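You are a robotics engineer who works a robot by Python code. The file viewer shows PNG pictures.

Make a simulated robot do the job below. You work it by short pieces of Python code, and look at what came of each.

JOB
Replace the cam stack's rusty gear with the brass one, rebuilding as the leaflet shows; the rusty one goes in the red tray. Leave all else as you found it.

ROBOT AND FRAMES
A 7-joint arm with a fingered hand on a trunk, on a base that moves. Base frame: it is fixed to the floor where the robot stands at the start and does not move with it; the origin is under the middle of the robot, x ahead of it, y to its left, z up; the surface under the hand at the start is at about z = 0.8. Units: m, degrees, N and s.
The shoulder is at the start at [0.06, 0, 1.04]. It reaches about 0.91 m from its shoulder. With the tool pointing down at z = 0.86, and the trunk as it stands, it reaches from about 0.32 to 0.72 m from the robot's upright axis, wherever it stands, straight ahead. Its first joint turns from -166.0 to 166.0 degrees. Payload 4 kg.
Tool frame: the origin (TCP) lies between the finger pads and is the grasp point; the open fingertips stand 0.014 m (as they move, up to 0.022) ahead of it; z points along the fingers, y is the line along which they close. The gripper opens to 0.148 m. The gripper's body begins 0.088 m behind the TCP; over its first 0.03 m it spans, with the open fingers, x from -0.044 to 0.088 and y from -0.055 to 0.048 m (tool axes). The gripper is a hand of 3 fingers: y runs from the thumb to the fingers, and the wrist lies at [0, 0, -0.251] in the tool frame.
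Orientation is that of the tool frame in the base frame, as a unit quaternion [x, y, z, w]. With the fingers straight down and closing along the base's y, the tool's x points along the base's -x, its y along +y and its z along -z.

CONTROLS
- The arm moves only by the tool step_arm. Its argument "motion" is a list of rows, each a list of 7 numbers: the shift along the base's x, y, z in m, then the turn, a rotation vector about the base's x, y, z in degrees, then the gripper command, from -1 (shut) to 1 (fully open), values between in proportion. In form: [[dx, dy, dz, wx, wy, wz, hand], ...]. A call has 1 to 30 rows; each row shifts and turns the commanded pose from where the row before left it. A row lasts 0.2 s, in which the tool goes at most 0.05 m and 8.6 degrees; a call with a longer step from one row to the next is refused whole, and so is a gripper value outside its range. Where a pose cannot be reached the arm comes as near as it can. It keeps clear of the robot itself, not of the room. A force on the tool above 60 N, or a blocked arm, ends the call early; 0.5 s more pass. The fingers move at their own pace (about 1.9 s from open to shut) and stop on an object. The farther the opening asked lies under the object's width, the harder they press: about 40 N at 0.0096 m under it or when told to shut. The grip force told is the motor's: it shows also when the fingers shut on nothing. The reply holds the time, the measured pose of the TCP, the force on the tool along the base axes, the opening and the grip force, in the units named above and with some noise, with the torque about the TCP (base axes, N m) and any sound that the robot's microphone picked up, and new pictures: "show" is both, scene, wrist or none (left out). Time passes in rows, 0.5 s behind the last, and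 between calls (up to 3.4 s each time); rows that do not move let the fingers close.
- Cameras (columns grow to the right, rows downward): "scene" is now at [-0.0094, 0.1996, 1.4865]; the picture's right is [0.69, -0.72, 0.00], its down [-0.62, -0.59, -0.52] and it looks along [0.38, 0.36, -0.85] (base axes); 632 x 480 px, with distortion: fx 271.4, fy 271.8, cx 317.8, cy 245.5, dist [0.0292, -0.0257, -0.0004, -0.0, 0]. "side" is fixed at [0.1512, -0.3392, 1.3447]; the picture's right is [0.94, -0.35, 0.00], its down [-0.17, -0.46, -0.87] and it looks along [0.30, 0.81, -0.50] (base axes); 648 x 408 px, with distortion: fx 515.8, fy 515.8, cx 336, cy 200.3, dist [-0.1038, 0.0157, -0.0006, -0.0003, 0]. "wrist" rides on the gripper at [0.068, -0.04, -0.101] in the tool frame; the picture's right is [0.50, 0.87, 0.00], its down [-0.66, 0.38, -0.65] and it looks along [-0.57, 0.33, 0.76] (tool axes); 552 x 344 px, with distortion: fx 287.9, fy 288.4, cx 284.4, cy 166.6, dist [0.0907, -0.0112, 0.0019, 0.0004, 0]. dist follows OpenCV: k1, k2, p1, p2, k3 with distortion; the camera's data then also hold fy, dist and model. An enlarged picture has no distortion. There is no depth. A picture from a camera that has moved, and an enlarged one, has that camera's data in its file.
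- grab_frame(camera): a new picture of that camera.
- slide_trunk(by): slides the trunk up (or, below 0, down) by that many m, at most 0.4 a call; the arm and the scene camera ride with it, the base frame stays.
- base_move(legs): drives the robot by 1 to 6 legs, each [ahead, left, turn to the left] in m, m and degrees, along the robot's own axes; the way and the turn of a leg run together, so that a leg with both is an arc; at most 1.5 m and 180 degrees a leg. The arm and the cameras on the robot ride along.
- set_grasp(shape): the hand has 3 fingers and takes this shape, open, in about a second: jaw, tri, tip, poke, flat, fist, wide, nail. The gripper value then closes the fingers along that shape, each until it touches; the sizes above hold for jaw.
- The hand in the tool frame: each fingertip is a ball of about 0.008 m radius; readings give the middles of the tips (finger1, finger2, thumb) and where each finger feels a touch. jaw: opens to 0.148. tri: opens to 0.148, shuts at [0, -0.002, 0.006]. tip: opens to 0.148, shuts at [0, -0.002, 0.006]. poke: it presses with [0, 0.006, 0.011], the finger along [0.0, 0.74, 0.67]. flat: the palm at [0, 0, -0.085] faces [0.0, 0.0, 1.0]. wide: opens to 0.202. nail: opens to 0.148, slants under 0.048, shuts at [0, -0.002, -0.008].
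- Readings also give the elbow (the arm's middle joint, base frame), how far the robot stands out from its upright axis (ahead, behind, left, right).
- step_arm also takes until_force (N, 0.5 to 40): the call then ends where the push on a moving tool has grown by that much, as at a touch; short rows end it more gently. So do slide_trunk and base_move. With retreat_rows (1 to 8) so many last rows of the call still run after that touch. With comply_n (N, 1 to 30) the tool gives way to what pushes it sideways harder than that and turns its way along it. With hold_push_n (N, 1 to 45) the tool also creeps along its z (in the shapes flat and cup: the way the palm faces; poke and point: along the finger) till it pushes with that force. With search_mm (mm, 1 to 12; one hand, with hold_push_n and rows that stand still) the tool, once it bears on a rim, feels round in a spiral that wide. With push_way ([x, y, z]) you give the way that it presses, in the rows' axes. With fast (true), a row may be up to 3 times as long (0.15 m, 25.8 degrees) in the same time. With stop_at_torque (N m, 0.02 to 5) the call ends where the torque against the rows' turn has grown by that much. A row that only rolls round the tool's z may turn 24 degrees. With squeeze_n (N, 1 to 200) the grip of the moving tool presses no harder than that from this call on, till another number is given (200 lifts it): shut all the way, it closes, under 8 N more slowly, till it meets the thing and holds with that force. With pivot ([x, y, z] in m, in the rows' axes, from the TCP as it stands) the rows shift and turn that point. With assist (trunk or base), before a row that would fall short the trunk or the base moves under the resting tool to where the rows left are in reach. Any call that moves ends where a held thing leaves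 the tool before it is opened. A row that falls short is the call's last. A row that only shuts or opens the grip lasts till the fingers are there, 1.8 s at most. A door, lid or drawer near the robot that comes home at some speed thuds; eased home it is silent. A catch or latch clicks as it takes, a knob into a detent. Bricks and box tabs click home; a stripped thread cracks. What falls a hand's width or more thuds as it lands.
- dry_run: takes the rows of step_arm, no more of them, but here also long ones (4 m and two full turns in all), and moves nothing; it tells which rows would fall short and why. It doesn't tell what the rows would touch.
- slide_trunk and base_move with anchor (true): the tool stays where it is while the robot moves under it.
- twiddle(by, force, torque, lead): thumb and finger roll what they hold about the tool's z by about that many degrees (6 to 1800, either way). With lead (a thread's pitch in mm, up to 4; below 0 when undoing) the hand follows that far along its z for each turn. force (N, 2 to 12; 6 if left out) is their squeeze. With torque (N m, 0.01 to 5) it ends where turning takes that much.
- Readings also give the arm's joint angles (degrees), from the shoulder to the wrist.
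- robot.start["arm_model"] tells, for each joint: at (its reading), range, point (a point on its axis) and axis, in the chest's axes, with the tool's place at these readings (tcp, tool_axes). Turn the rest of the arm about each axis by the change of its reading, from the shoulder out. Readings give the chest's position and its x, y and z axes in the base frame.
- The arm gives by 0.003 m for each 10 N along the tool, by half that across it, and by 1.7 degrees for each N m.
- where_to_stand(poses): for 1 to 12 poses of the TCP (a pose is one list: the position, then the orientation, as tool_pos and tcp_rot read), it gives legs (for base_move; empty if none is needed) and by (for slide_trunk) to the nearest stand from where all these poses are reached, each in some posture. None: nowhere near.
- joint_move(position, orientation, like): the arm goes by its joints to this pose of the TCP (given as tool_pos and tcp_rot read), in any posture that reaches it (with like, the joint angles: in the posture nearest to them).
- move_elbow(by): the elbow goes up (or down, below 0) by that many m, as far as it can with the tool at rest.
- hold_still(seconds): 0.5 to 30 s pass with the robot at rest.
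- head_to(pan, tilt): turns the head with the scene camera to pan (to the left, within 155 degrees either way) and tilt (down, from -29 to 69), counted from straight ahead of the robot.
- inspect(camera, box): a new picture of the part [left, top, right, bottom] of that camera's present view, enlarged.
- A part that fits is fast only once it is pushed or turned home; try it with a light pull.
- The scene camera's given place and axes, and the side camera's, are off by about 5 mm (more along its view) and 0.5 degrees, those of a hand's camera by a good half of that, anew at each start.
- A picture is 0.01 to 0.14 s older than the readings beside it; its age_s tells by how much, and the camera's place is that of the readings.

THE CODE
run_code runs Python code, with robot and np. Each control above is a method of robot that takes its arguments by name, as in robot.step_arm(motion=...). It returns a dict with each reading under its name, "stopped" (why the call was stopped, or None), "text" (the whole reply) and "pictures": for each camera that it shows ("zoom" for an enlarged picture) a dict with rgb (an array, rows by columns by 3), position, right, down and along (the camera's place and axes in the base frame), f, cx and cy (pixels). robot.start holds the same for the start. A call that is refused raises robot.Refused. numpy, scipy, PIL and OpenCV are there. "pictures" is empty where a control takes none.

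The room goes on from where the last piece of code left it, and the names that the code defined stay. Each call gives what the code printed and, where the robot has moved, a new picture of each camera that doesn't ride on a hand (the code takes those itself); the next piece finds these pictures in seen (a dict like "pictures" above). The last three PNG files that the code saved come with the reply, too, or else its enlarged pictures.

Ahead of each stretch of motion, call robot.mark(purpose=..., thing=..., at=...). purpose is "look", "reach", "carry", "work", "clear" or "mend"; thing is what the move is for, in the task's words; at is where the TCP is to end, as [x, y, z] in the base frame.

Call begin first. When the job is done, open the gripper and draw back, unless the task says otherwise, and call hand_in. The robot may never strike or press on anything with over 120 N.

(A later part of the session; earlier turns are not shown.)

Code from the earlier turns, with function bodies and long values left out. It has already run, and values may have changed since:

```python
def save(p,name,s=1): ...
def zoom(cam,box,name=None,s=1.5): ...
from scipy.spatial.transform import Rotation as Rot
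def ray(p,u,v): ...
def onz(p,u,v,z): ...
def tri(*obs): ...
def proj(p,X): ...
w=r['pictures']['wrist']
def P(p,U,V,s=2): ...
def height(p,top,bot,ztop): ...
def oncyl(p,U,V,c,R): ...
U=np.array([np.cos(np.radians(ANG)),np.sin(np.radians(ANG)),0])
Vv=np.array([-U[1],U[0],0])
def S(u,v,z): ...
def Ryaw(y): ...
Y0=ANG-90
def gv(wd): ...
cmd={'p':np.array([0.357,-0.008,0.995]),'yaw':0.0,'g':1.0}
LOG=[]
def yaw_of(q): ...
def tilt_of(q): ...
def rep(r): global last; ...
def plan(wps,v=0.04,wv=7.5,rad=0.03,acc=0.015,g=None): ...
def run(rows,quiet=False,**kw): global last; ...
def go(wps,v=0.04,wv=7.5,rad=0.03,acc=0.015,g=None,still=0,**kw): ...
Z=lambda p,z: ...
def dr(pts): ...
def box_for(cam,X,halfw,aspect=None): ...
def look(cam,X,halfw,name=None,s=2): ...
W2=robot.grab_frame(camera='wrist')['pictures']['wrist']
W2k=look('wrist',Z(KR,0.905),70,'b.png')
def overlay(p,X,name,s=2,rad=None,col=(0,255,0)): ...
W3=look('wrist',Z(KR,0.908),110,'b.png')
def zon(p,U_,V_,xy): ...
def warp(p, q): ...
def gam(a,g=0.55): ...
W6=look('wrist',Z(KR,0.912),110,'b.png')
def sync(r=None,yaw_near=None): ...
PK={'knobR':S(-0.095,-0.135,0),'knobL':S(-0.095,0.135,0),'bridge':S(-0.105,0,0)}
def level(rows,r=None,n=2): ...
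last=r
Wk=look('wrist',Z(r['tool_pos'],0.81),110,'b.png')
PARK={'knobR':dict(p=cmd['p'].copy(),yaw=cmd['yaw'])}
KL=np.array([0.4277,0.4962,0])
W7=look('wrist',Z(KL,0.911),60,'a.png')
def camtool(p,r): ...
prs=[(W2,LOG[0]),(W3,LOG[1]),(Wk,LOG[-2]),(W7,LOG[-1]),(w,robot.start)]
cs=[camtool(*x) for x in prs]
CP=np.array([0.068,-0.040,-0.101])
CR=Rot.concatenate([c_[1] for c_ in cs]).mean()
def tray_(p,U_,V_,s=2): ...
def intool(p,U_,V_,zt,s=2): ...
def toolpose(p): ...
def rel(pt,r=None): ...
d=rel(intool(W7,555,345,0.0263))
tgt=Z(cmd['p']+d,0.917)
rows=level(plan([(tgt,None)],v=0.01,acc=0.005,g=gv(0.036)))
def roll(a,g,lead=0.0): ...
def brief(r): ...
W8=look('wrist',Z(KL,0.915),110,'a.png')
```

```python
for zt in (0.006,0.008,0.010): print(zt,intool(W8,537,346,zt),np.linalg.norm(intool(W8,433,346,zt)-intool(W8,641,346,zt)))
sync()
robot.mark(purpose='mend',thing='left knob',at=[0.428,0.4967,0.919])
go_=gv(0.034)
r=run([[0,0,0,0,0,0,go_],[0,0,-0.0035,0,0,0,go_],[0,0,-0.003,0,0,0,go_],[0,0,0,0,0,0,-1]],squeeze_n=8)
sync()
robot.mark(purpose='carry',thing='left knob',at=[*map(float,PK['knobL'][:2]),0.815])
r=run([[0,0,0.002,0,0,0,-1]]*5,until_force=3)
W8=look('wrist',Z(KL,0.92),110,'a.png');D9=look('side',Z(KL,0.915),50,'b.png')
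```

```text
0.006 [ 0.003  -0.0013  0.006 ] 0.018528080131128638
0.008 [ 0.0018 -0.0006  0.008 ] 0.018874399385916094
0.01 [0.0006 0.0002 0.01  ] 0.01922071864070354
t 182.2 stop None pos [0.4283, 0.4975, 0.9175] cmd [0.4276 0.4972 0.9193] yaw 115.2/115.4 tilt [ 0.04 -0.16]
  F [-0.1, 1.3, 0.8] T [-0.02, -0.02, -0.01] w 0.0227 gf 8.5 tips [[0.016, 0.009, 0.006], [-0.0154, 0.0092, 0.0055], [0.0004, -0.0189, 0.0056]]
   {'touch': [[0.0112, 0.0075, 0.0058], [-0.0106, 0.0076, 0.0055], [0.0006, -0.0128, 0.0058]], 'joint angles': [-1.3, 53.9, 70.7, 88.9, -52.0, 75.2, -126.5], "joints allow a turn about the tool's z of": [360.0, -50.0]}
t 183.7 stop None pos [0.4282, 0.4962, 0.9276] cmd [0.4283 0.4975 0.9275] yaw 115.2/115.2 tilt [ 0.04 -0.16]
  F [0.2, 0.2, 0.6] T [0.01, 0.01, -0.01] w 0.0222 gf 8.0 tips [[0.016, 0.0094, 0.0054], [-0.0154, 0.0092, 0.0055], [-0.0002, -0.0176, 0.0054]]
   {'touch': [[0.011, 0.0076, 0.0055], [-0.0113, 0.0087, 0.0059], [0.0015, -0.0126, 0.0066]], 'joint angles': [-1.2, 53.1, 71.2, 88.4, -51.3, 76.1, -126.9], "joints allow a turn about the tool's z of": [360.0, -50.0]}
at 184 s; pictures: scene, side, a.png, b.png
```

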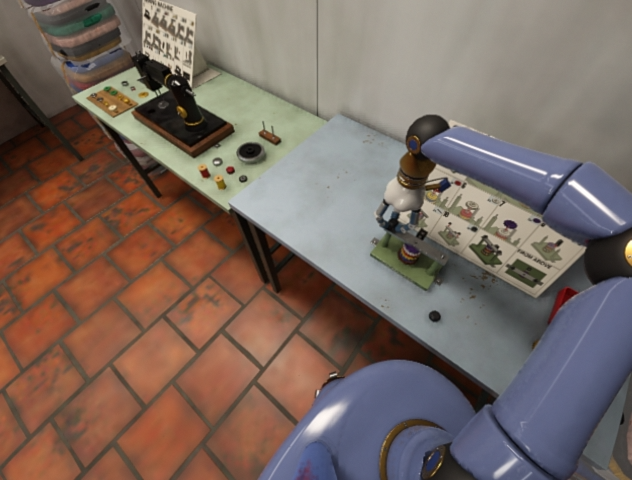

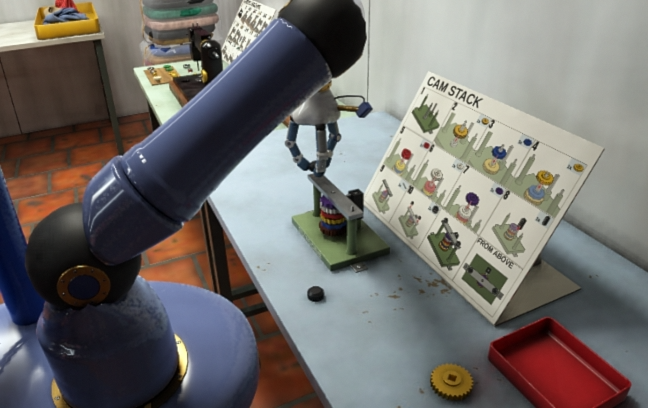

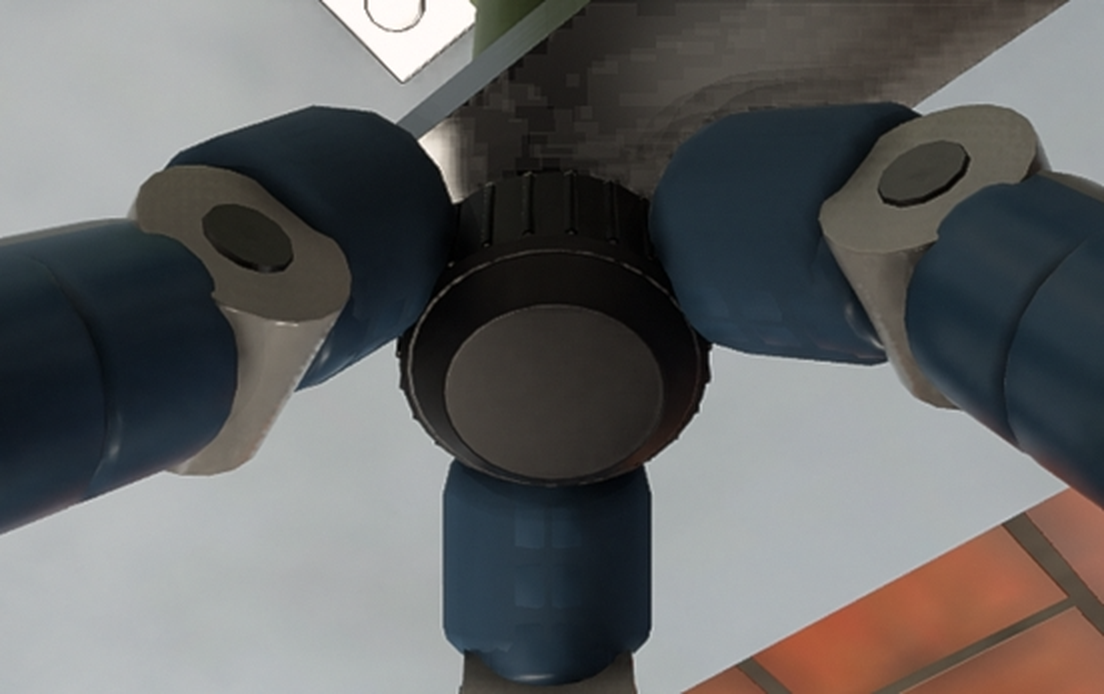

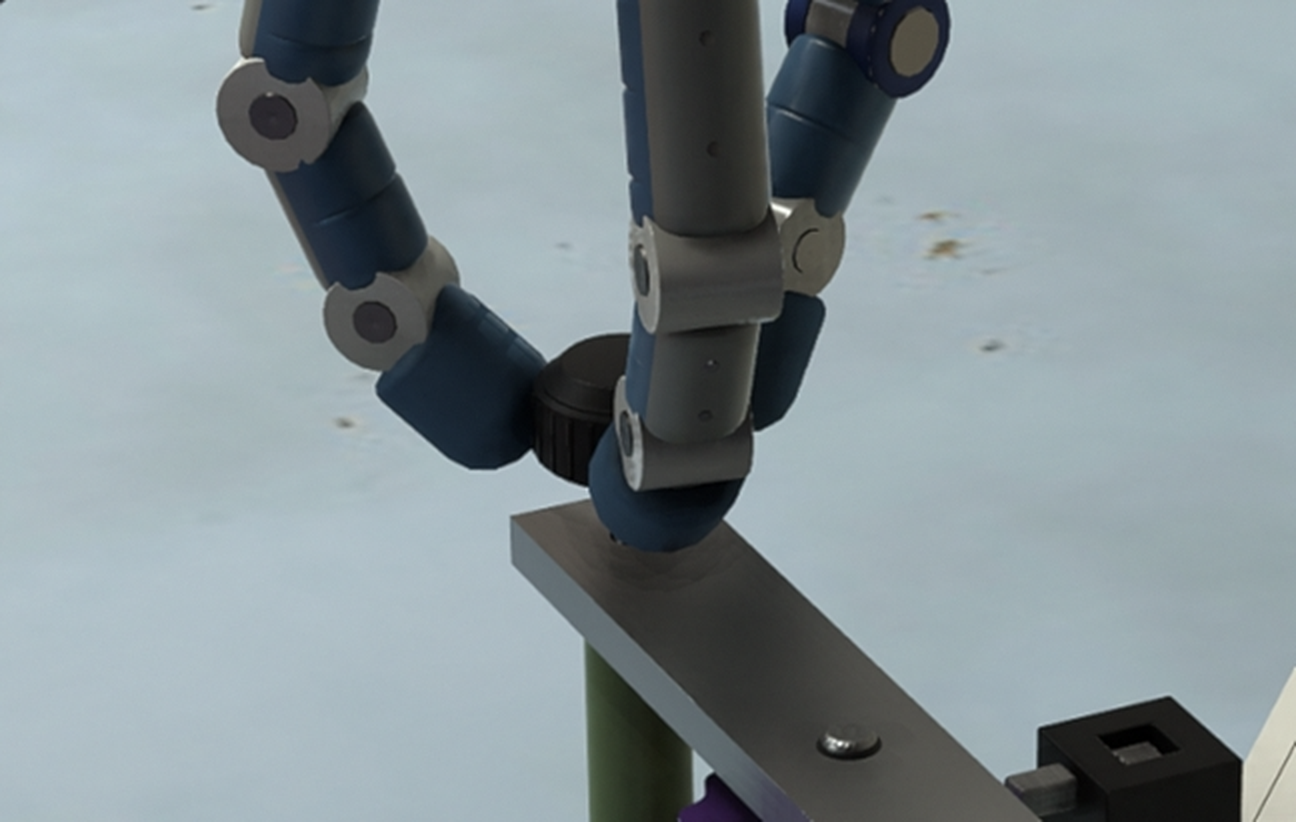

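```python
sync();p0=cmd['p'].copy()
go([(Z(p0,0.945),None),(Z(PK['knobL'],0.92),55),(Z(PK['knobL'],0.821),10)],g=-1,wv=8.3,rad=0.02)
def touch(n=6,step=0.002,f=2,g=None,lev=False,**kw):
    rows=[[0,0,-step,0,0,0,cmd['g'] if g is None else g] for i in range(n)]
    if lev: level(rows)
    r=run(rows,until_force=f,**kw)
    if r['stopped']: cmd['p'][2]=r['tool_pos'][2]
    return r
r=touch(6)
Wk2=look('wrist',Z(r['tool_pos'],0.81),110,'b.png');look('side',cmd['p'],50,'a.png');
```

```text
t 187.2 stop None pos [0.3241, 0.55, 0.8199] cmd [0.3243 0.5498 0.821 ] yaw 10.3/10.0 tilt [-0.33 -0.15]
  F [0.1, -0.3, -0.2] T [0.0, -0.01, -0.01] w 0.0222 gf 8.4 tips [[0.0161, 0.009, 0.0053], [-0.0153, 0.01, 0.0049], [-0.0002, -0.0176, 0.0054]]
   {'touch': [[0.011, 0.007, 0.0053], [-0.0108, 0.0077, 0.0053], [0.0011, -0.0131, 0.0062]], 'joint angles': [-25.0, 46.7, 44.1, 99.2, -40.1, 51.5, -13.7], "joints allow a turn about the tool's z of": [260.0, -170.0]}
t 188.6 stop stopped in row 5: the force on the tool changed by as much as was asked; the commanded pose now lies on the row's line, as far along as the tool got pos [0.3248, 0.5497, 0.8145] cmd [0.3243 0.5498 0.809 ] yaw 10.3/10.0 tilt [-0.32 -0.26]
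  F [0.5, 0.8, 1.9] T [-0.05, -0.01, 0.01] w 0.0227 gf 7.6 tips [[0.0163, 0.0101, 0.0064], [-0.0153, 0.01, 0.0049], [-0.0002, -0.0176, 0.0054]]
   {'touch': [[0.0112, 0.0075, 0.006], [-0.0112, 0.008, 0.0054], [0.0012, -0.0146, 0.0069]], 'joint angles': [-25.3, 47.1, 43.7, 99.4, -40.5, 50.9, -13.5], "joints allow a turn about the tool's z of": [260.0, -180.0], 'stopped in row 5': "the force on the tool changed by as much as was asked; the commanded pose now lies on the row's line, as far along as the tool got"}
at 189 s; pictures: scene, side, b.png, a.png
```

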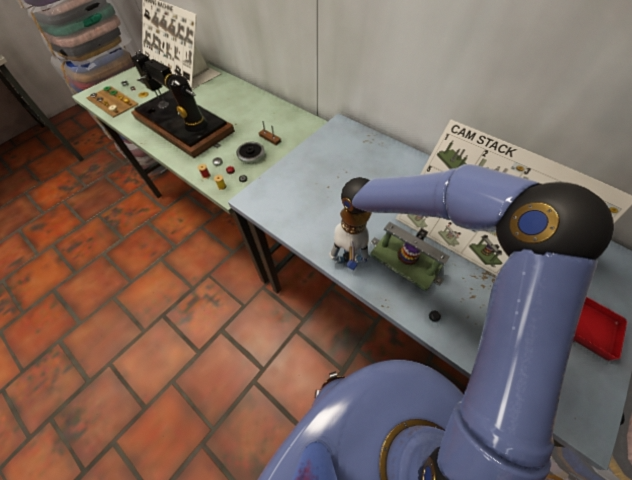

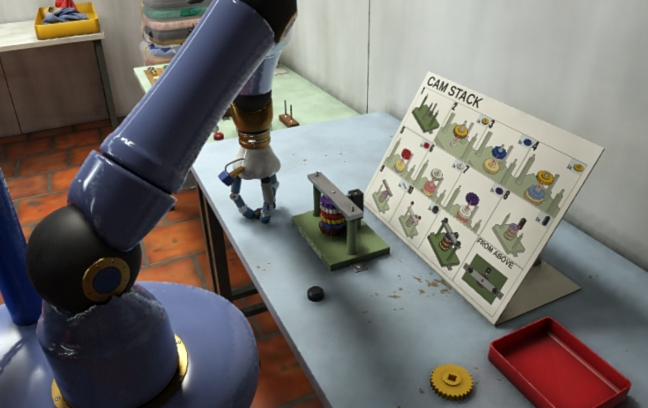

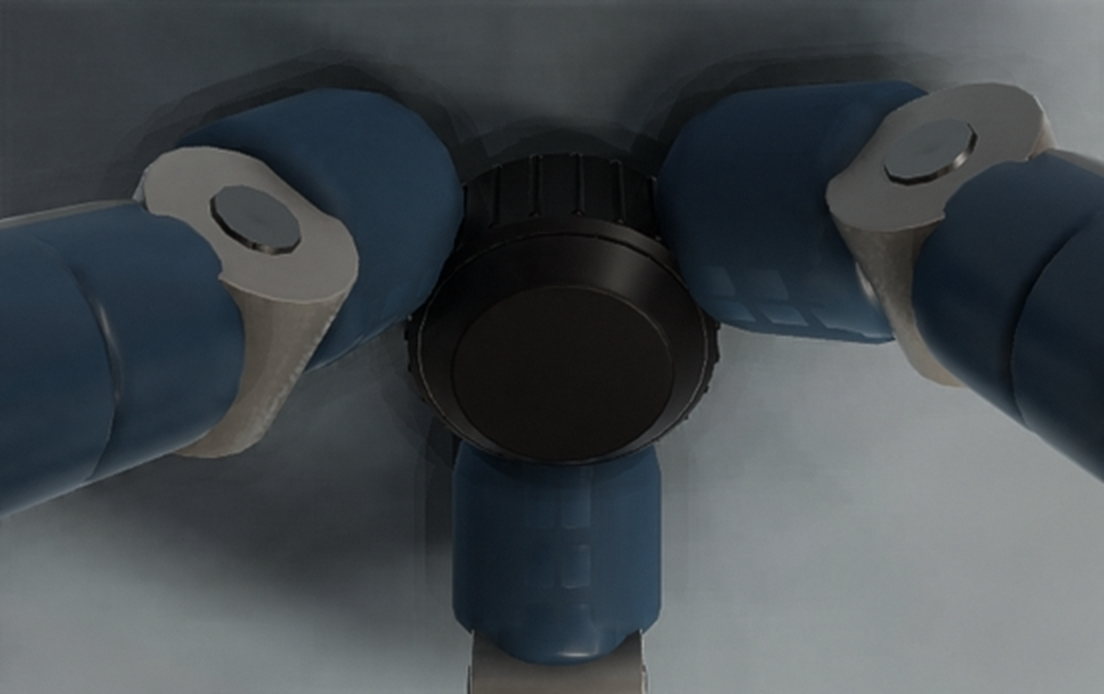

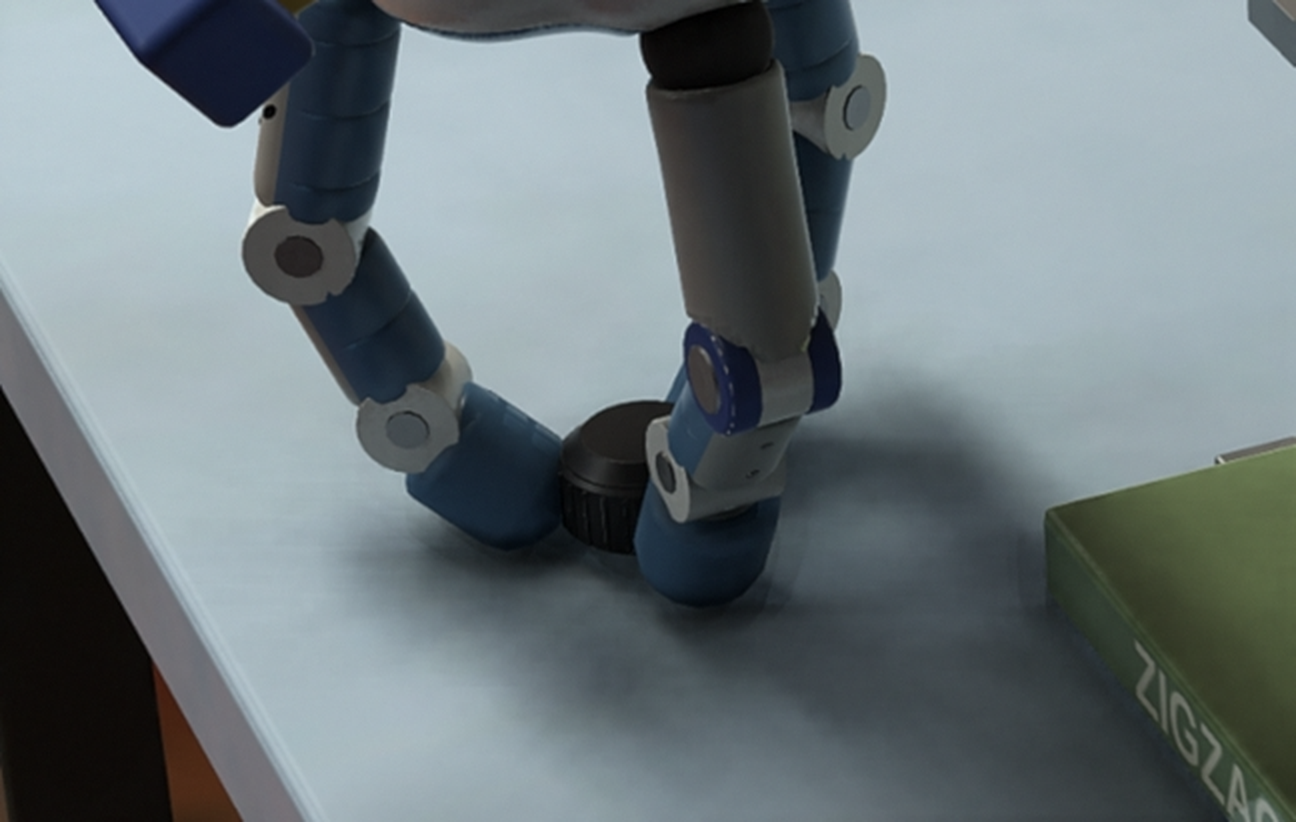

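```python
sync();PARK['knobL']=dict(p=cmd['p'].copy(),yaw=cmd['yaw']);p0=cmd['p'].copy()
robot.mark(purpose='clear',thing='left knob',at=[*map(float,p0[:2]),0.86])
run([[0,0,0.0005,0,0,0,gv(0.038)]],quiet=True)
robot.mark(purpose='reach',thing='bridge of the cam stack',at=[*map(float,S(0.007,0,0.903))])
rows=plan([(Z(p0,0.865),None,gv(0.038)),(S(-0.07,0.10,0.955),-25,gv(0.09)),(S(0.007,0,0.955),Y0,1.0)],wv=8.3)
level(rows);run(rows,quiet=True)
r=robot.set_grasp(shape='jaw');cmd['g']=1.0
go([(S(0.007,0,0.935),Y0)],g=gv(0.066),v=0.007,acc=0.004)
W9=look('wrist',S(0,0,0.897),150,'a.png');D10=look('side',S(0,0,0.915),55,'b.png')
```

```text
t 195.7 stop None pos [0.4416, 0.4253, 0.936] cmd [0.4418 0.4257 0.935 ] yaw -84.2/-84.2 tilt [ 0.09 -0.08]
  F [-0.3, -0.4, 0.2] T [0.01, -0.02, 0.0] w 0.076 gf 1.6 tips [[0.0372, 0.0217, 0.0055], [-0.0378, 0.0219, 0.0064], [0.0003, -0.0498, 0.0059]]
   {'joint angles': [-13.6, 28.4, 29.8, 96.5, -16.0, 59.5, 42.9], "joints allow a turn about the tool's z of": [190.0, -250.0]}
at 196 s; pictures: scene, side, a.png, b.png
```

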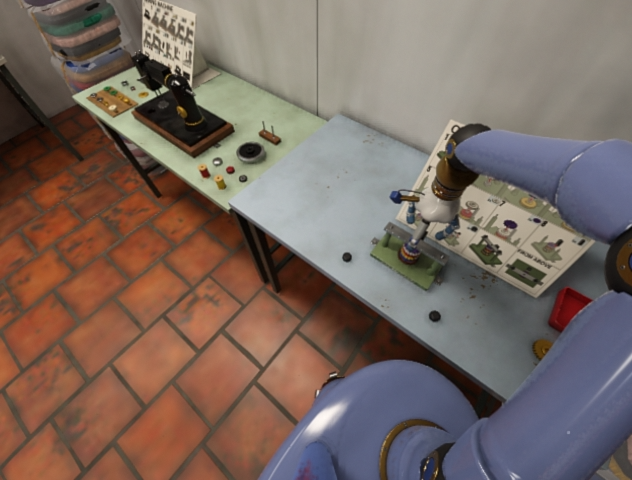

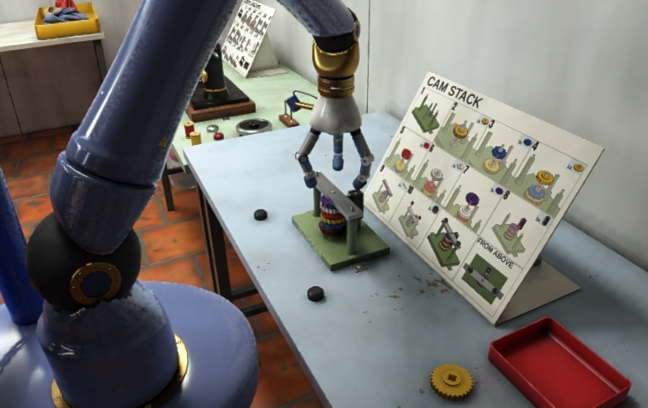

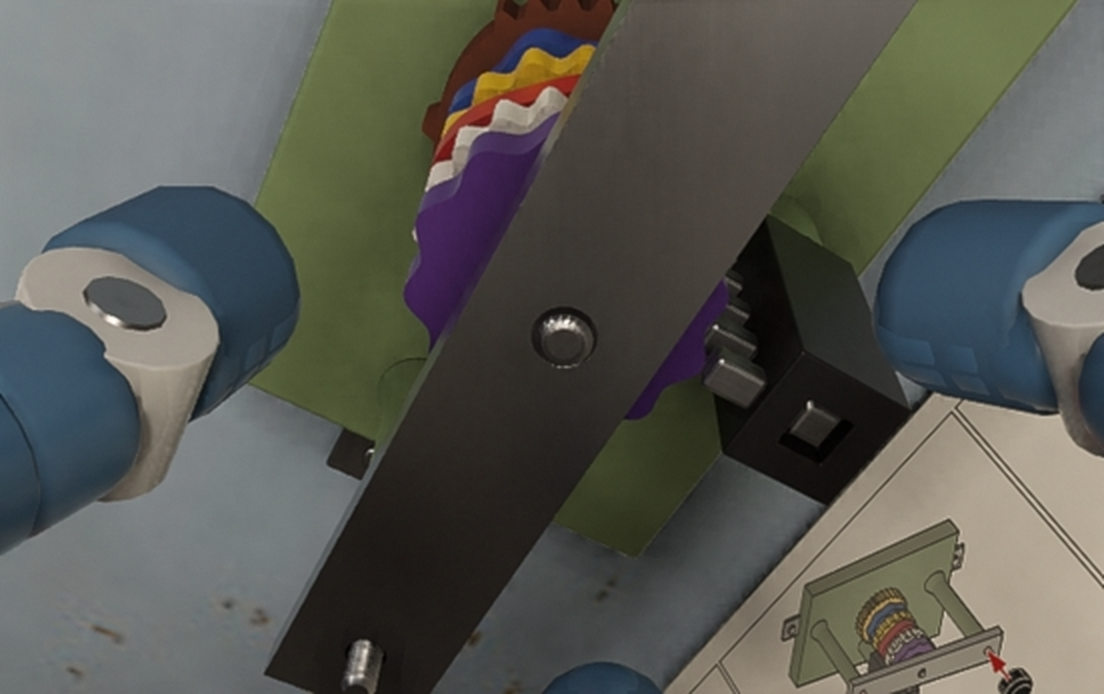

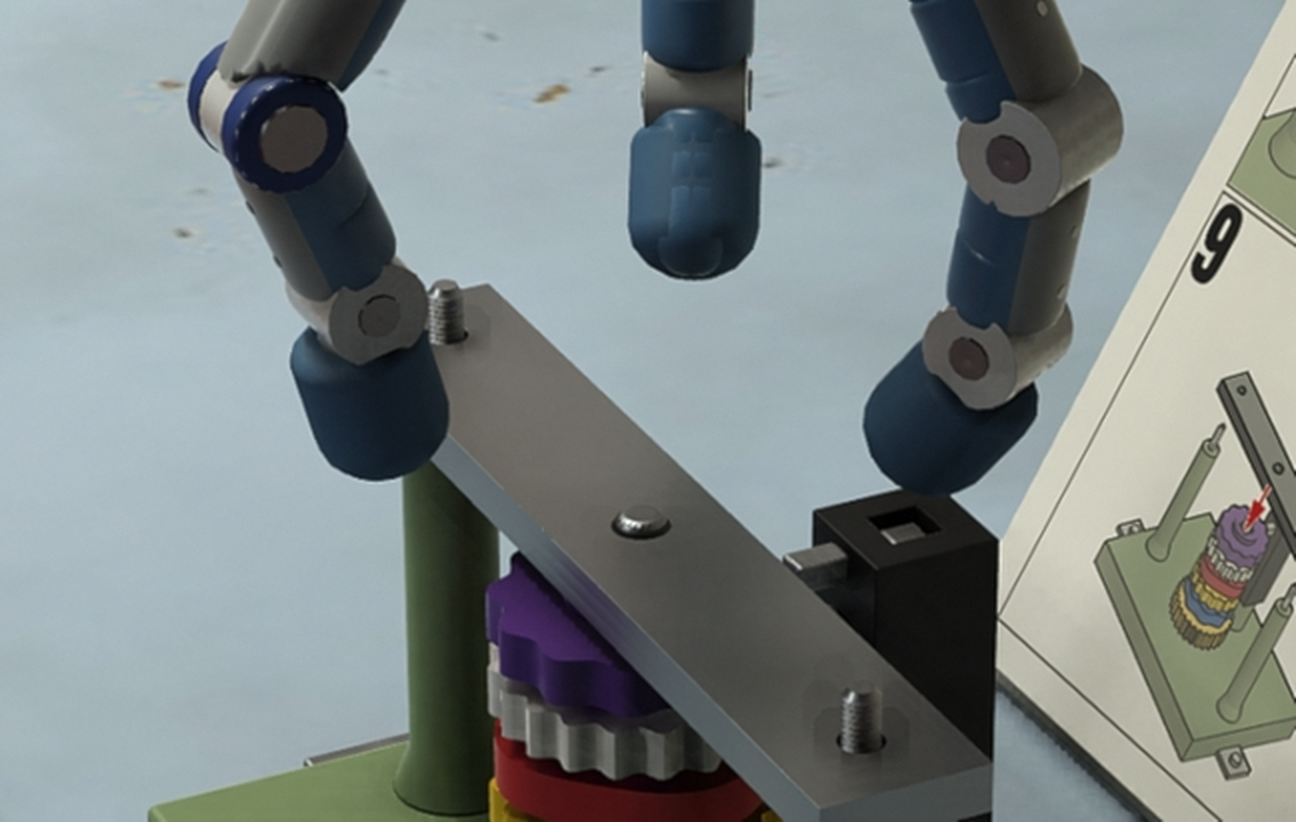

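```python
print(last['tool_pos'],toolpose(W9)[0])
for zt in (0.035,0.037,0.039):
    pin=intool(W9,564,337,zt);stud=intool(W9,366,659,zt)
    a=intool(W9,632,0,zt);b=intool(W9,266,675,zt);c1=intool(W9,917,0,zt);c2=intool(W9,432,690,zt)
    d=(b-a)/np.linalg.norm(b-a);n=np.cross(d,[0,0,1])
    print(zt,'pin',pin,'pin-stud',np.linalg.norm(pin-stud),'width',(c1-a)@n,(c2-a)@n,'ang',np.degrees(np.arctan2(d[1],d[0])),np.degrees(np.arctan2(*(c2-c1)[[1,0]])),'pin-corner',(b-pin)@d)
sl=onz(*P(D10,447,336),0.897);sr=onz(*P(D10,861,742),0.897);pc=onz(*P(D10,640,524),0.897)
print(sl,sr,pc,np.linalg.norm(sl-sr)/2,np.degrees(np.arctan2(*(sl-sr)[[1,0]]))-90)
print('stud top',zon(D10,861,691,sr),'hole',np.linalg.norm(onz(*P(D10,836,742),0.897)-onz(*P(D10,887,742),0.897)),'stud',np.linalg.norm(onz(*P(D10,840,742),0.897)-onz(*P(D10,882,742),0.897)))
cf=onz(*P(D10,818,809),0.897);cb=onz(*P(D10,992,762),0.897);print(np.linalg.norm(cf-cb),(pc-cf)@Vv)
print(intool(Wk2,563,372,0.0),np.linalg.norm(intool(Wk2,453,372,0.0)-intool(Wk2,673,372,0.0)))
```

```text
[0.4416, 0.4253, 0.936] [0.4423 0.4273 0.9351]
0.035 pin [ 0.0017 -0.0075  0.035 ] pin-stud 0.07320734928194779 width 0.028014265220103973 0.027457619643514588 ang -179.95203585159814 -179.71045072874767 pin-corner 0.08603501511476047
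0.037 pin [ 0.0007 -0.007   0.037 ] pin-stud 0.07428392794785878 width 0.028426239708634907 0.02786140816768391 ang -179.95203585159814 -179.71045072874767 pin-corner 0.08730023592527164
0.039 pin [-0.0003 -0.0066  0.039 ] pin-stud 0.07536050661376978 width 0.02883821419716585 0.02826519669185325 ang -179.95203585159814 -179.71045072874767 pin-corner 0.08856545673578284
[0.4247 0.496  0.897 ] [0.4394 0.3532 0.897 ] [0.4321 0.4255 0.897 ] 0.07176381897570162 5.8608899169839646
stud top (array([0.4393, 0.3532, 0.9055]), np.float64(0.00013139220980294943)) hole 0.007345122146785356 stud 0.0060489241208820784
0.02829329738545882 0.08631297486203206
[0.0002 0.0005 0.    ] 0.01925594324477656
at 196 s; pictures: none, as the robot has not moved
```

```python
CP=np.array([0.066,-0.0387,-0.101])
pin=intool(W9,564,337,0.036);d=rel(pin-np.array([0,-0.0073,0]));print(pin,d)
print('shaft in arm frame',np.array(last['tool_pos'])+rel(pin))
tgt=Z(cmd['p']+d,cmd['p'][2]-(0.9357-0.905))
go([(Z(tgt,0.92),None),(tgt,None)],v=0.012,acc=0.005,g=gv(0.064))
r=run([[0,0,0,0,0,0,-1],[0,0,0,0,0,0,-1],[0,0,0,0,0,0,-1]],squeeze_n=15)
def wl(zt,halfw,name=None,xy=(0,0)):
    p=robot.grab_frame(camera='wrist')['pictures']['wrist'];t,Rt=toolpose(p)
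    u,v=proj(p,t+Rt.apply([xy[0],xy[1],zt]))[0];H,Wd=p['rgb'].shape[:2];hh=halfw*H/Wd
    u=np.clip(u,halfw,Wd-halfw);v=np.clip(v,hh,H-hh)
    return zoom('wrist',[u-halfw,v-hh,u+halfw,v+hh],name,2)
WB0=wl(0.005,200,'a.png');D11=look('side',S(0,0,0.905),55,'b.png')
```

```text
[-0.0008 -0.006   0.036 ] [ 0.0014 -0.0007 -0.036 ]
shaft in arm frame [0.4358 0.4238 0.9   ]
t 197.1 stop None pos [0.4416, 0.4278, 0.9053] cmd [0.4432 0.425  0.9043] yaw -84.2/-84.2 tilt [ 0.01 -0.16]
  F [0.1, 0.0, -1.1] T [-0.02, 0.02, -0.04] w 0.0627 gf 0.0 tips [[0.0342, 0.0194, 0.0049], [-0.0352, 0.0201, 0.0061], [-0.0002, -0.04, 0.006]]
   {'joint angles': [-14.5, 31.0, 28.5, 98.4, -17.5, 55.2, 43.9], "joints allow a turn about the tool's z of": [190.0, -250.0]}
t 199.0 stop None pos [0.4417, 0.4279, 0.9052] cmd [0.4432 0.425  0.9043] yaw -84.2/-84.2 tilt [ 0.09 -0.08]
  F [0.7, -0.2, 0.3] T [0.0, -0.01, 0.03] w 0.0348 gf 15.2 tips [[0.0087, 0.0111, 0.0023], [-0.0105, 0.0119, 0.0006], [0.0005, -0.0265, 0.0059]]
   {'mean force': [-0.13, 0.23, -0.16], 'touch': [[0.0083, 0.0062, 0.0017], [-0.0109, 0.0057, 0.0012], [0.0001, -0.0217, 0.0054]], 'joint angles': [-14.5, 31.0, 28.5, 98.4, -17.5, 55.1, 43.9], "joints allow a turn about the tool's z of": [190.0, -250.0]}
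at 199 s; pictures: scene, side, a.png, b.png
```

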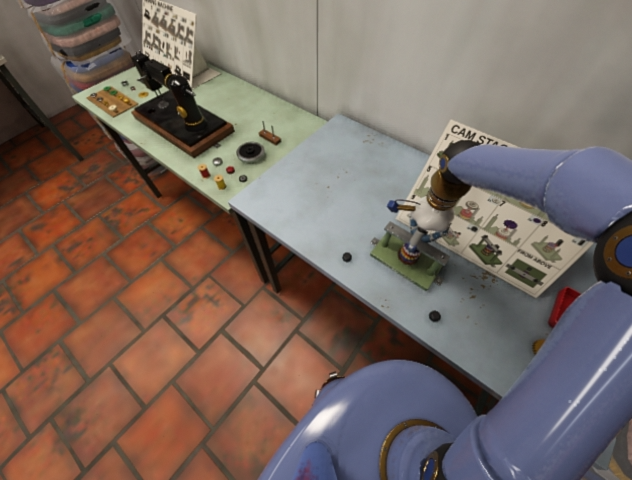

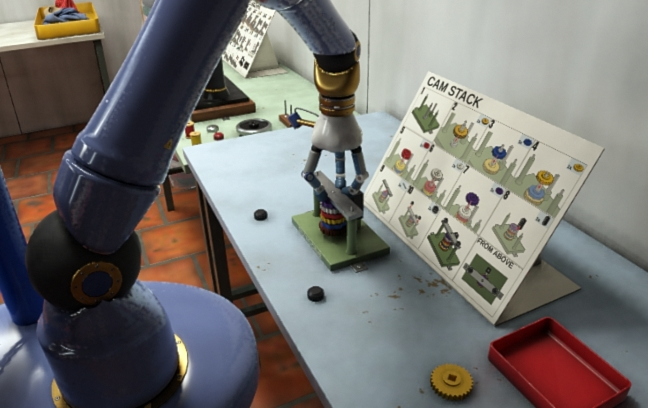

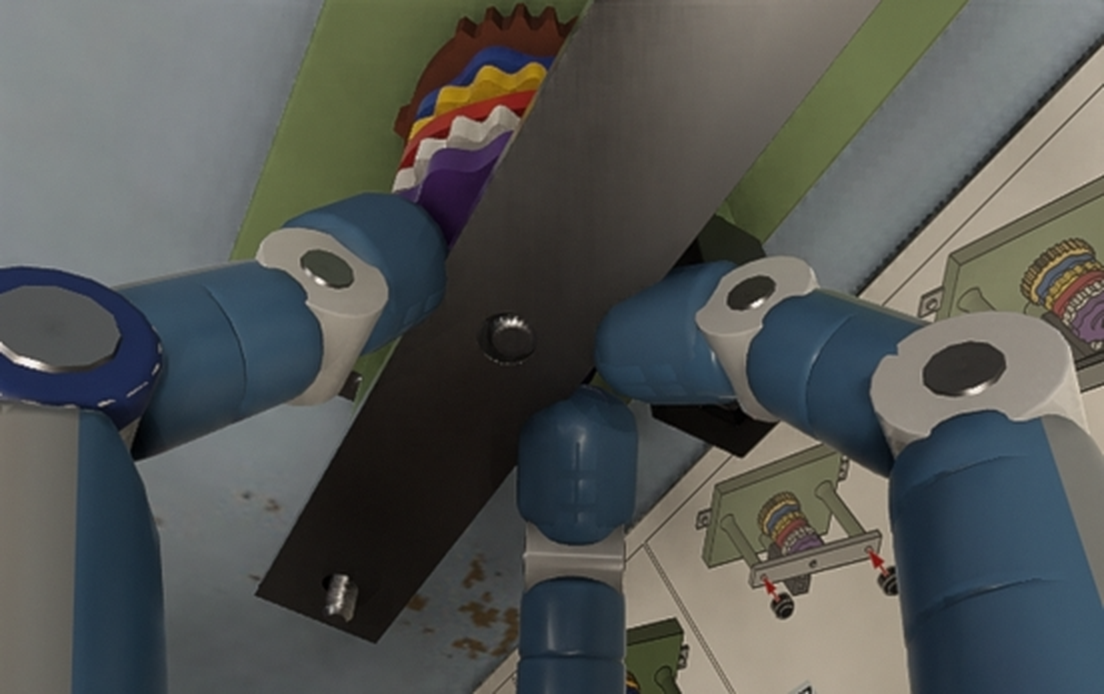

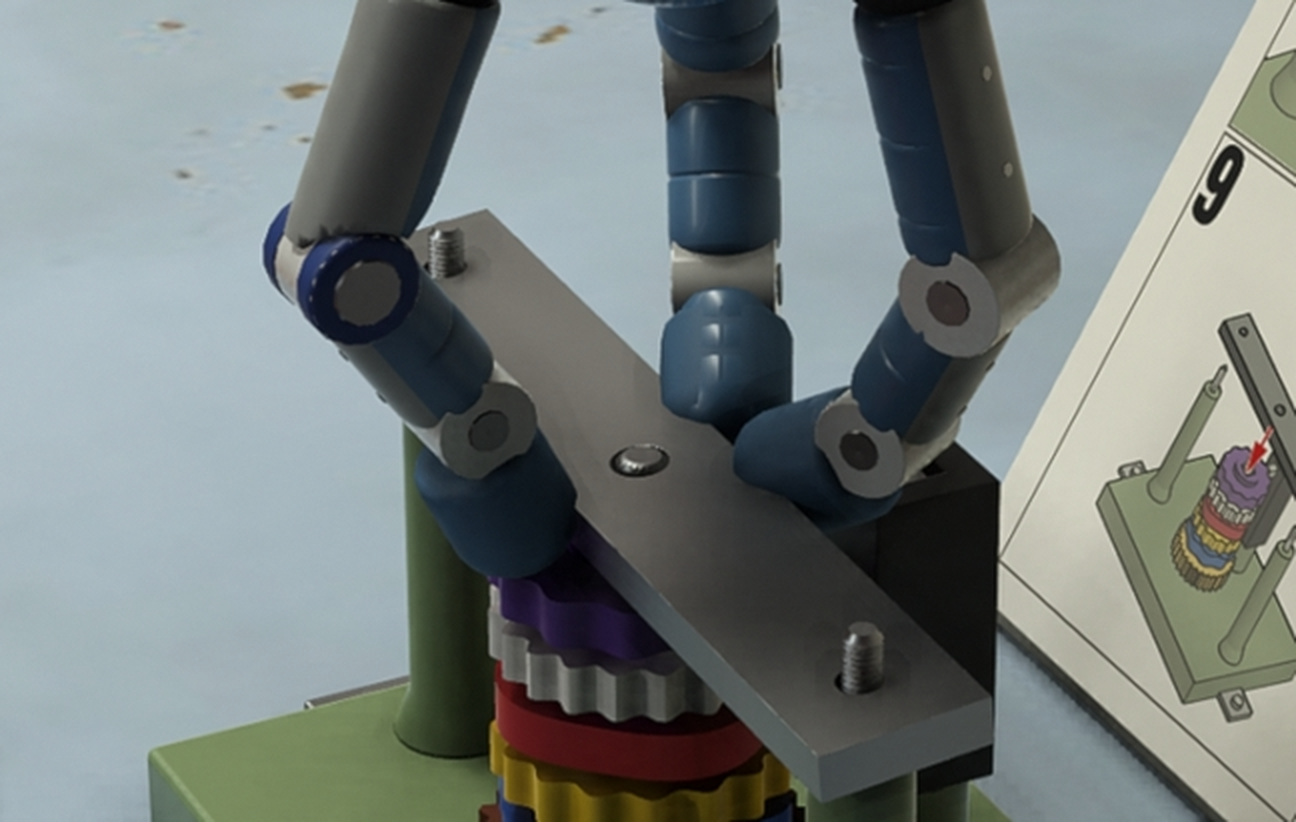

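```python
robot.mark(purpose='mend',thing='bridge of the cam stack',at=[*map(float,cmd['p'])])
r=run([[0,0,0,0,0,0,gv(0.052)],[0,0,0,0,0,0,gv(0.052)]],quiet=True)
r=run([[0,0,0,0,0,0,gv(0.036)],[0,0,0,0,0,0,gv(0.036)],[0,0,0,0,0,0,gv(0.036)]],squeeze_n=15)
WB0=wl(0.005,200,'a.png');D11=look('side',S(0,0,0.905),55,'b.png')
```

```text
t 202.1 stop None pos [0.4416, 0.4278, 0.9057] cmd [0.4432 0.425  0.9043] yaw -84.2/-84.2 tilt [ 0.09 -0.08]
  F [0.4, 0.0, 0.3] T [0.05, 0.03, 0.01] w 0.0351 gf 2.7 tips [[0.0146, 0.0134, 0.0041], [-0.0153, 0.0136, 0.0026], [0.0005, -0.0267, 0.005]]
   {'mean force': [-0.15, -0.16, -0.1], 'touch': [[0.0141, 0.0057, 0.0046], [-0.0151, 0.0064, 0.0047], [-0.0007, -0.0221, 0.006]], 'joint angles': [-14.4, 31.0, 28.5, 98.4, -17.5, 55.1, 43.9], "joints allow a turn about the tool's z of": [190.0, -250.0]}
at 202 s; pictures: scene, side, a.png, b.png
```

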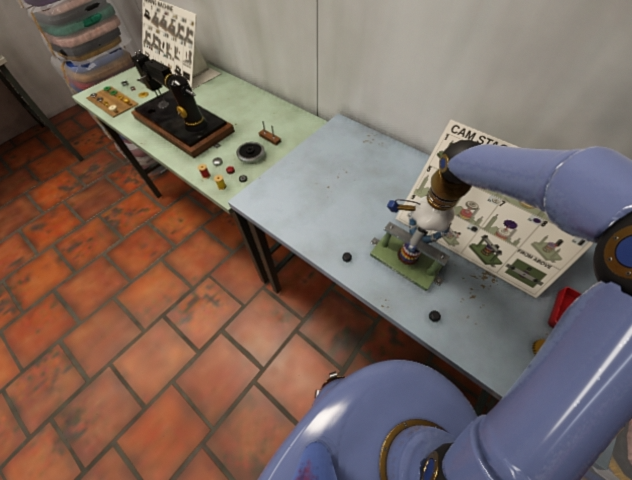

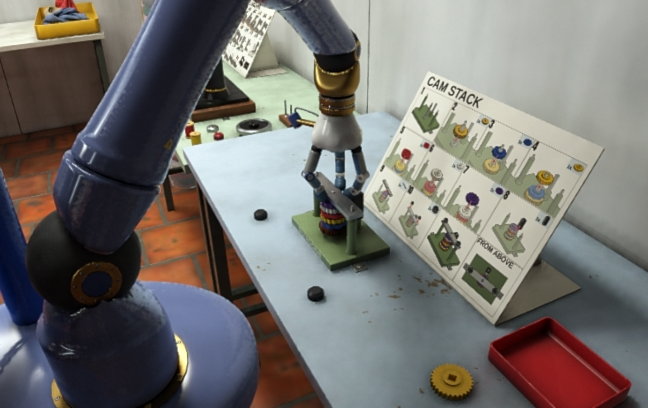

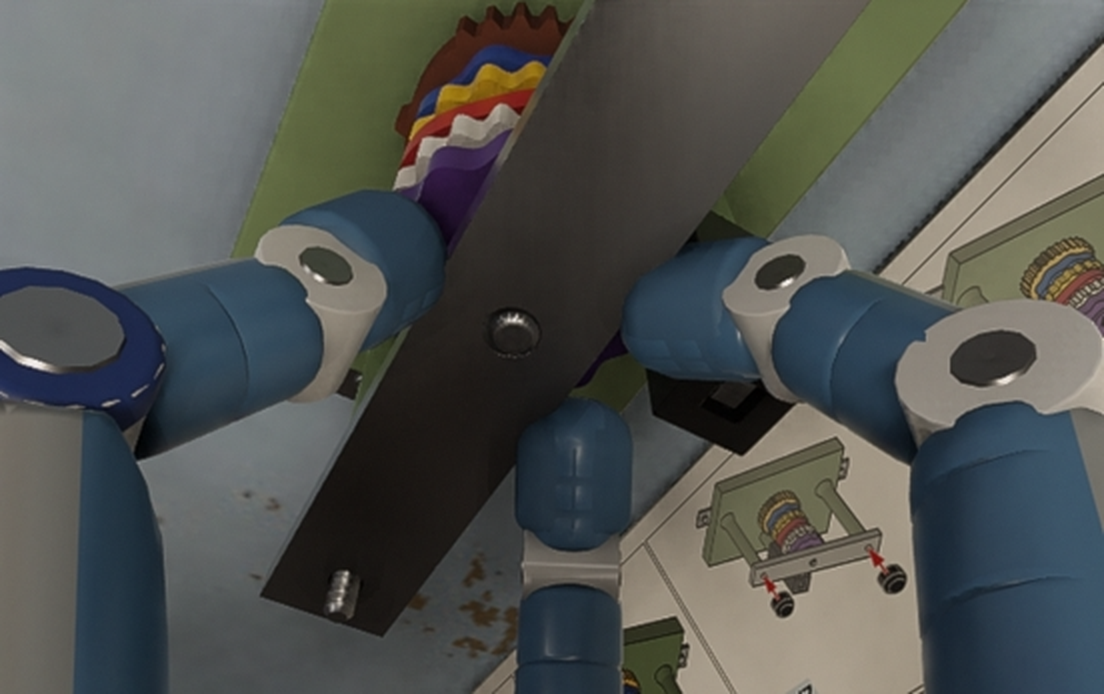

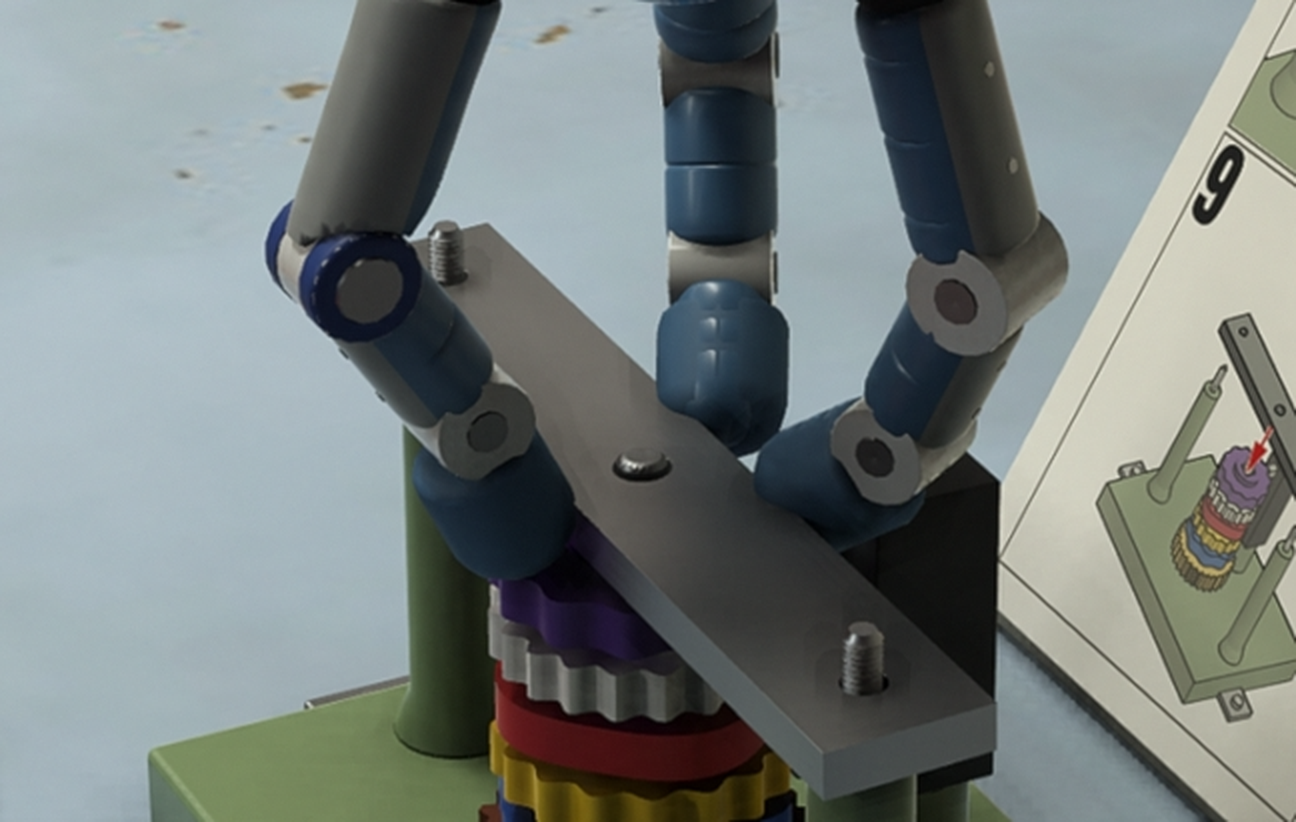

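```python
BR={'grip':dict(p=np.array(last['tool_pos']),cmd=cmd['p'].copy(),pic=WB0,r=last)}
robot.mark(purpose='carry',thing='bridge of the cam stack',at=[*map(float,S(-0.098,0,0.815))])
g_=cmd['g']
r=run([[0,0,0.002,0,0,0,g_],[0,0,0.003,0,0,0,g_],[0,0,0.003,0,0,0,g_],[0,0,0,0,0,0,g_],[0,0,0,0,0,0,g_]],until_force=6)
WB1=wl(0.005,200,'a.png');D12=look('side',S(0,0,0.905),55,'b.png')
```

```text
t 203.6 stop None pos [0.4432, 0.426, 0.9137] cmd [0.4432 0.425  0.9123] yaw -84.2/-84.2 tilt [ 0.09 -0.08]
  F [-1.9, 0.2, -1.2] T [0.01, 0.01, -0.03] w 0.0349 gf 0.8 tips [[0.0194, 0.0121, 0.005], [-0.0192, 0.0123, 0.0053], [0.0005, -0.0267, 0.005]]
   {'mean force': [-1.81, 0.67, -1.09], 'touch': [None, None, [-0.0001, -0.0206, 0.0078]], 'joint angles': [-14.2, 30.2, 28.7, 98.0, -17.0, 56.2, 43.5], "joints allow a turn about the tool's z of": [190.0, -250.0]}
at 204 s; pictures: scene, side, a.png, b.png
```

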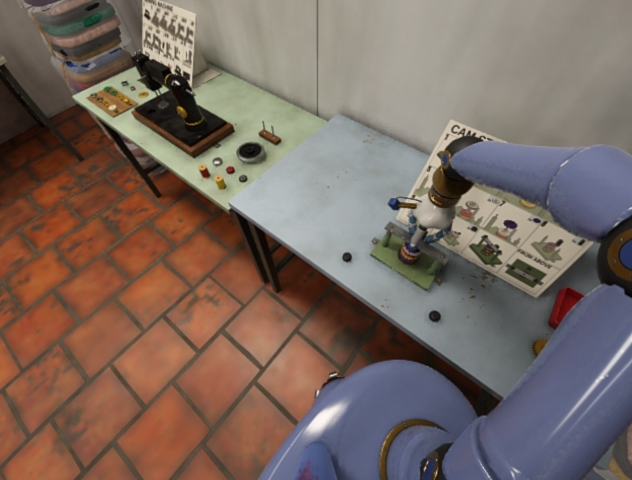

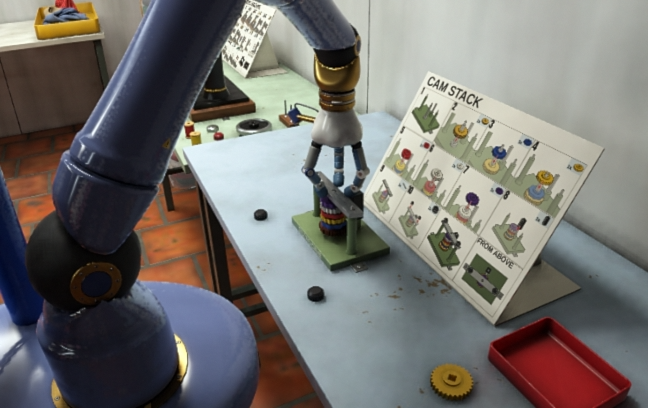

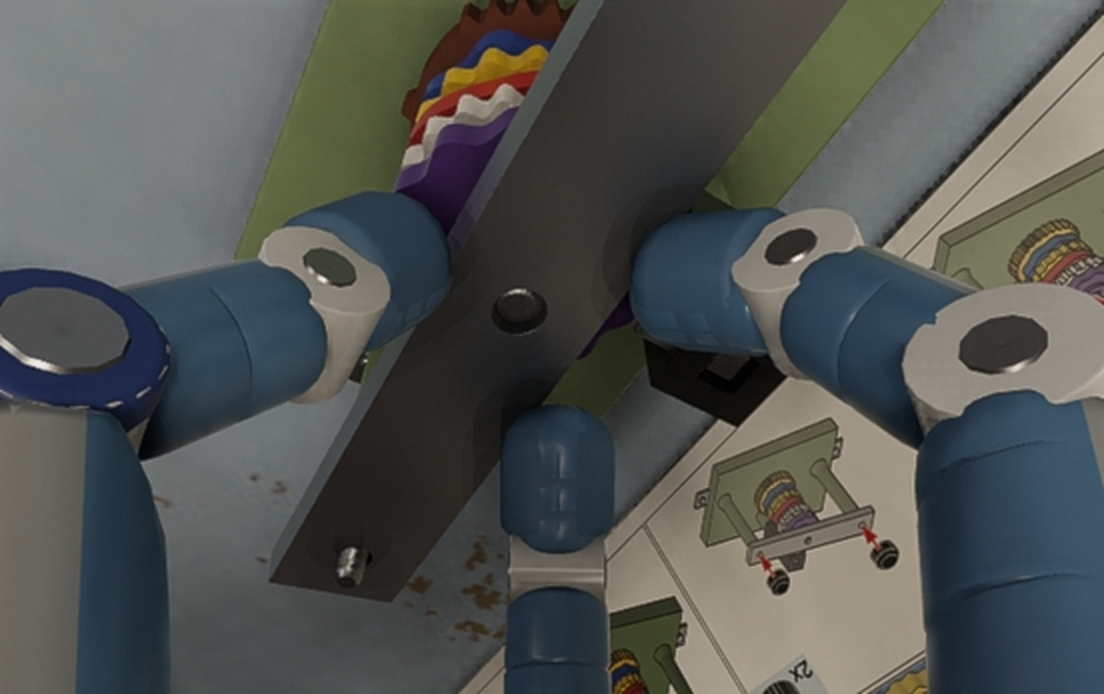

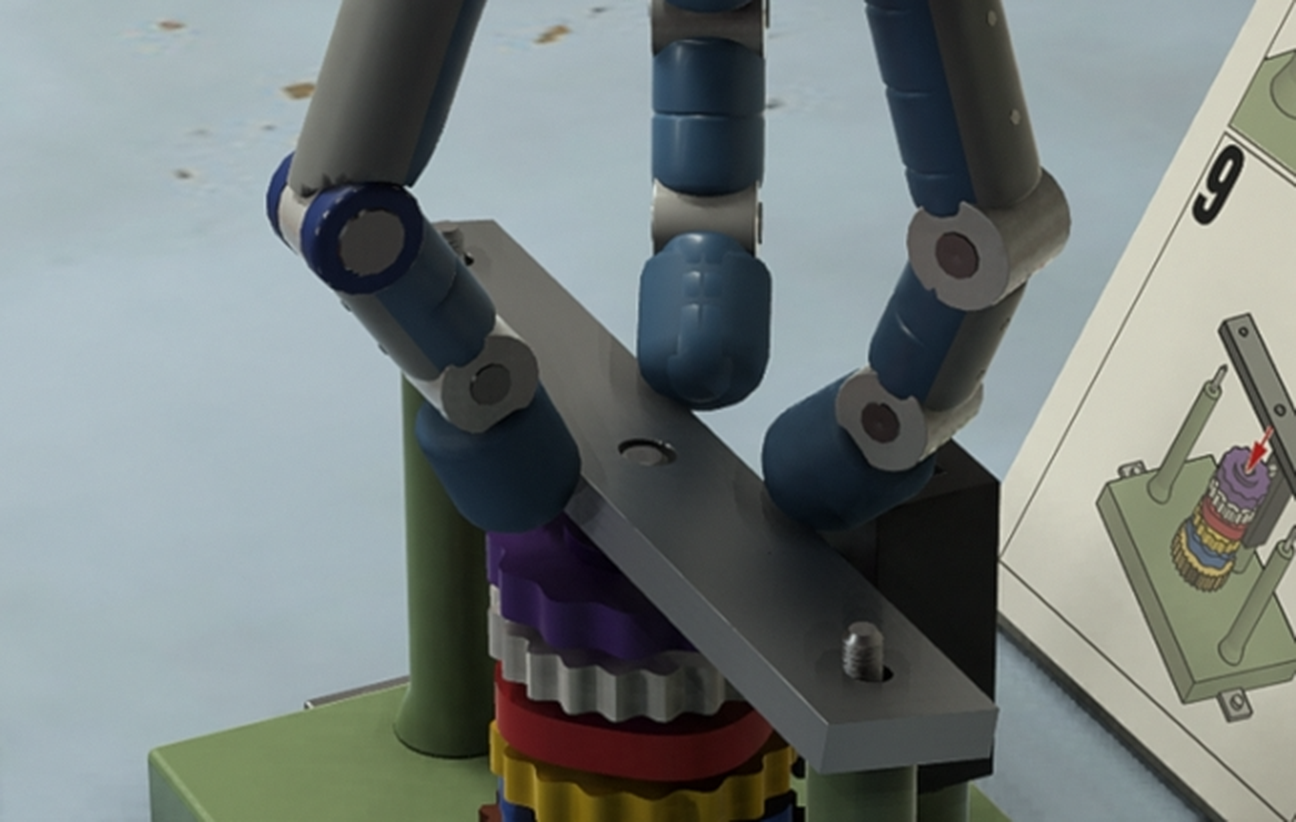

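```python
robot.mark(purpose='mend',thing='bridge of the cam stack',at=[*map(float,S(0.0135,0,0.9045))])
go_=gv(0.068)
run([[0,0,0,0,0,0,go_]],quiet=True)
tgt=cmd['p']+0.0055*U+np.array([0,0,-0.009])
go([(tgt,None)],v=0.006,acc=0.004,g=go_)
r=run([[0,0,0,0,0,0,-1],[0,0,0,0,0,0,-1],[0,0,0,0,0,0,-1]],squeeze_n=14)
WB0=wl(0.005,200,'a.png');D11=look('side',S(0,0,0.905),55,'b.png')
```

```text
t 205.5 stop None pos [0.4484, 0.4259, 0.9044] cmd [0.4487 0.4255 0.9033] yaw -84.2/-84.2 tilt [ 0.09 -0.08]
  F [-0.8, -0.1, 0.3] T [-0.03, -0.02, 0.0] w 0.067 gf 0.1 tips [[0.0361, 0.0213, 0.0061], [-0.0363, 0.0209, 0.0057], [-0.0004, -0.0422, 0.0058]]
   {'joint angles': [-14.5, 31.7, 28.2, 97.3, -17.6, 55.5, 43.5], "joints allow a turn about the tool's z of": [190.0, -250.0]}
t 208.4 stop None pos [0.4482, 0.4258, 0.9025] cmd [0.4487 0.4255 0.9033] yaw -84.3/-84.2 tilt [ 0.09 -0.24]
  F [1.1, -2.3, -0.1] T [-0.06, -0.07, -0.07] w 0.0324 gf 14.4 tips [[0.0023, 0.0065, 0.001], [-0.0105, 0.0093, 0.0044], [-0.0008, -0.0317, 0.0051]]
   {'mean force': [0.25, -0.25, -0.02], 'touch': [[0.0018, 0.0023, 0.0025], [-0.0113, 0.0052, 0.0128], [-0.0002, -0.0264, 0.0052]], 'joint angles': [-14.6, 31.6, 28.1, 97.4, -17.8, 55.4, 43.7], "joints allow a turn about the tool's z of": [190.0, -250.0]}
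at 208 s; pictures: scene, side, a.png, b.png
```

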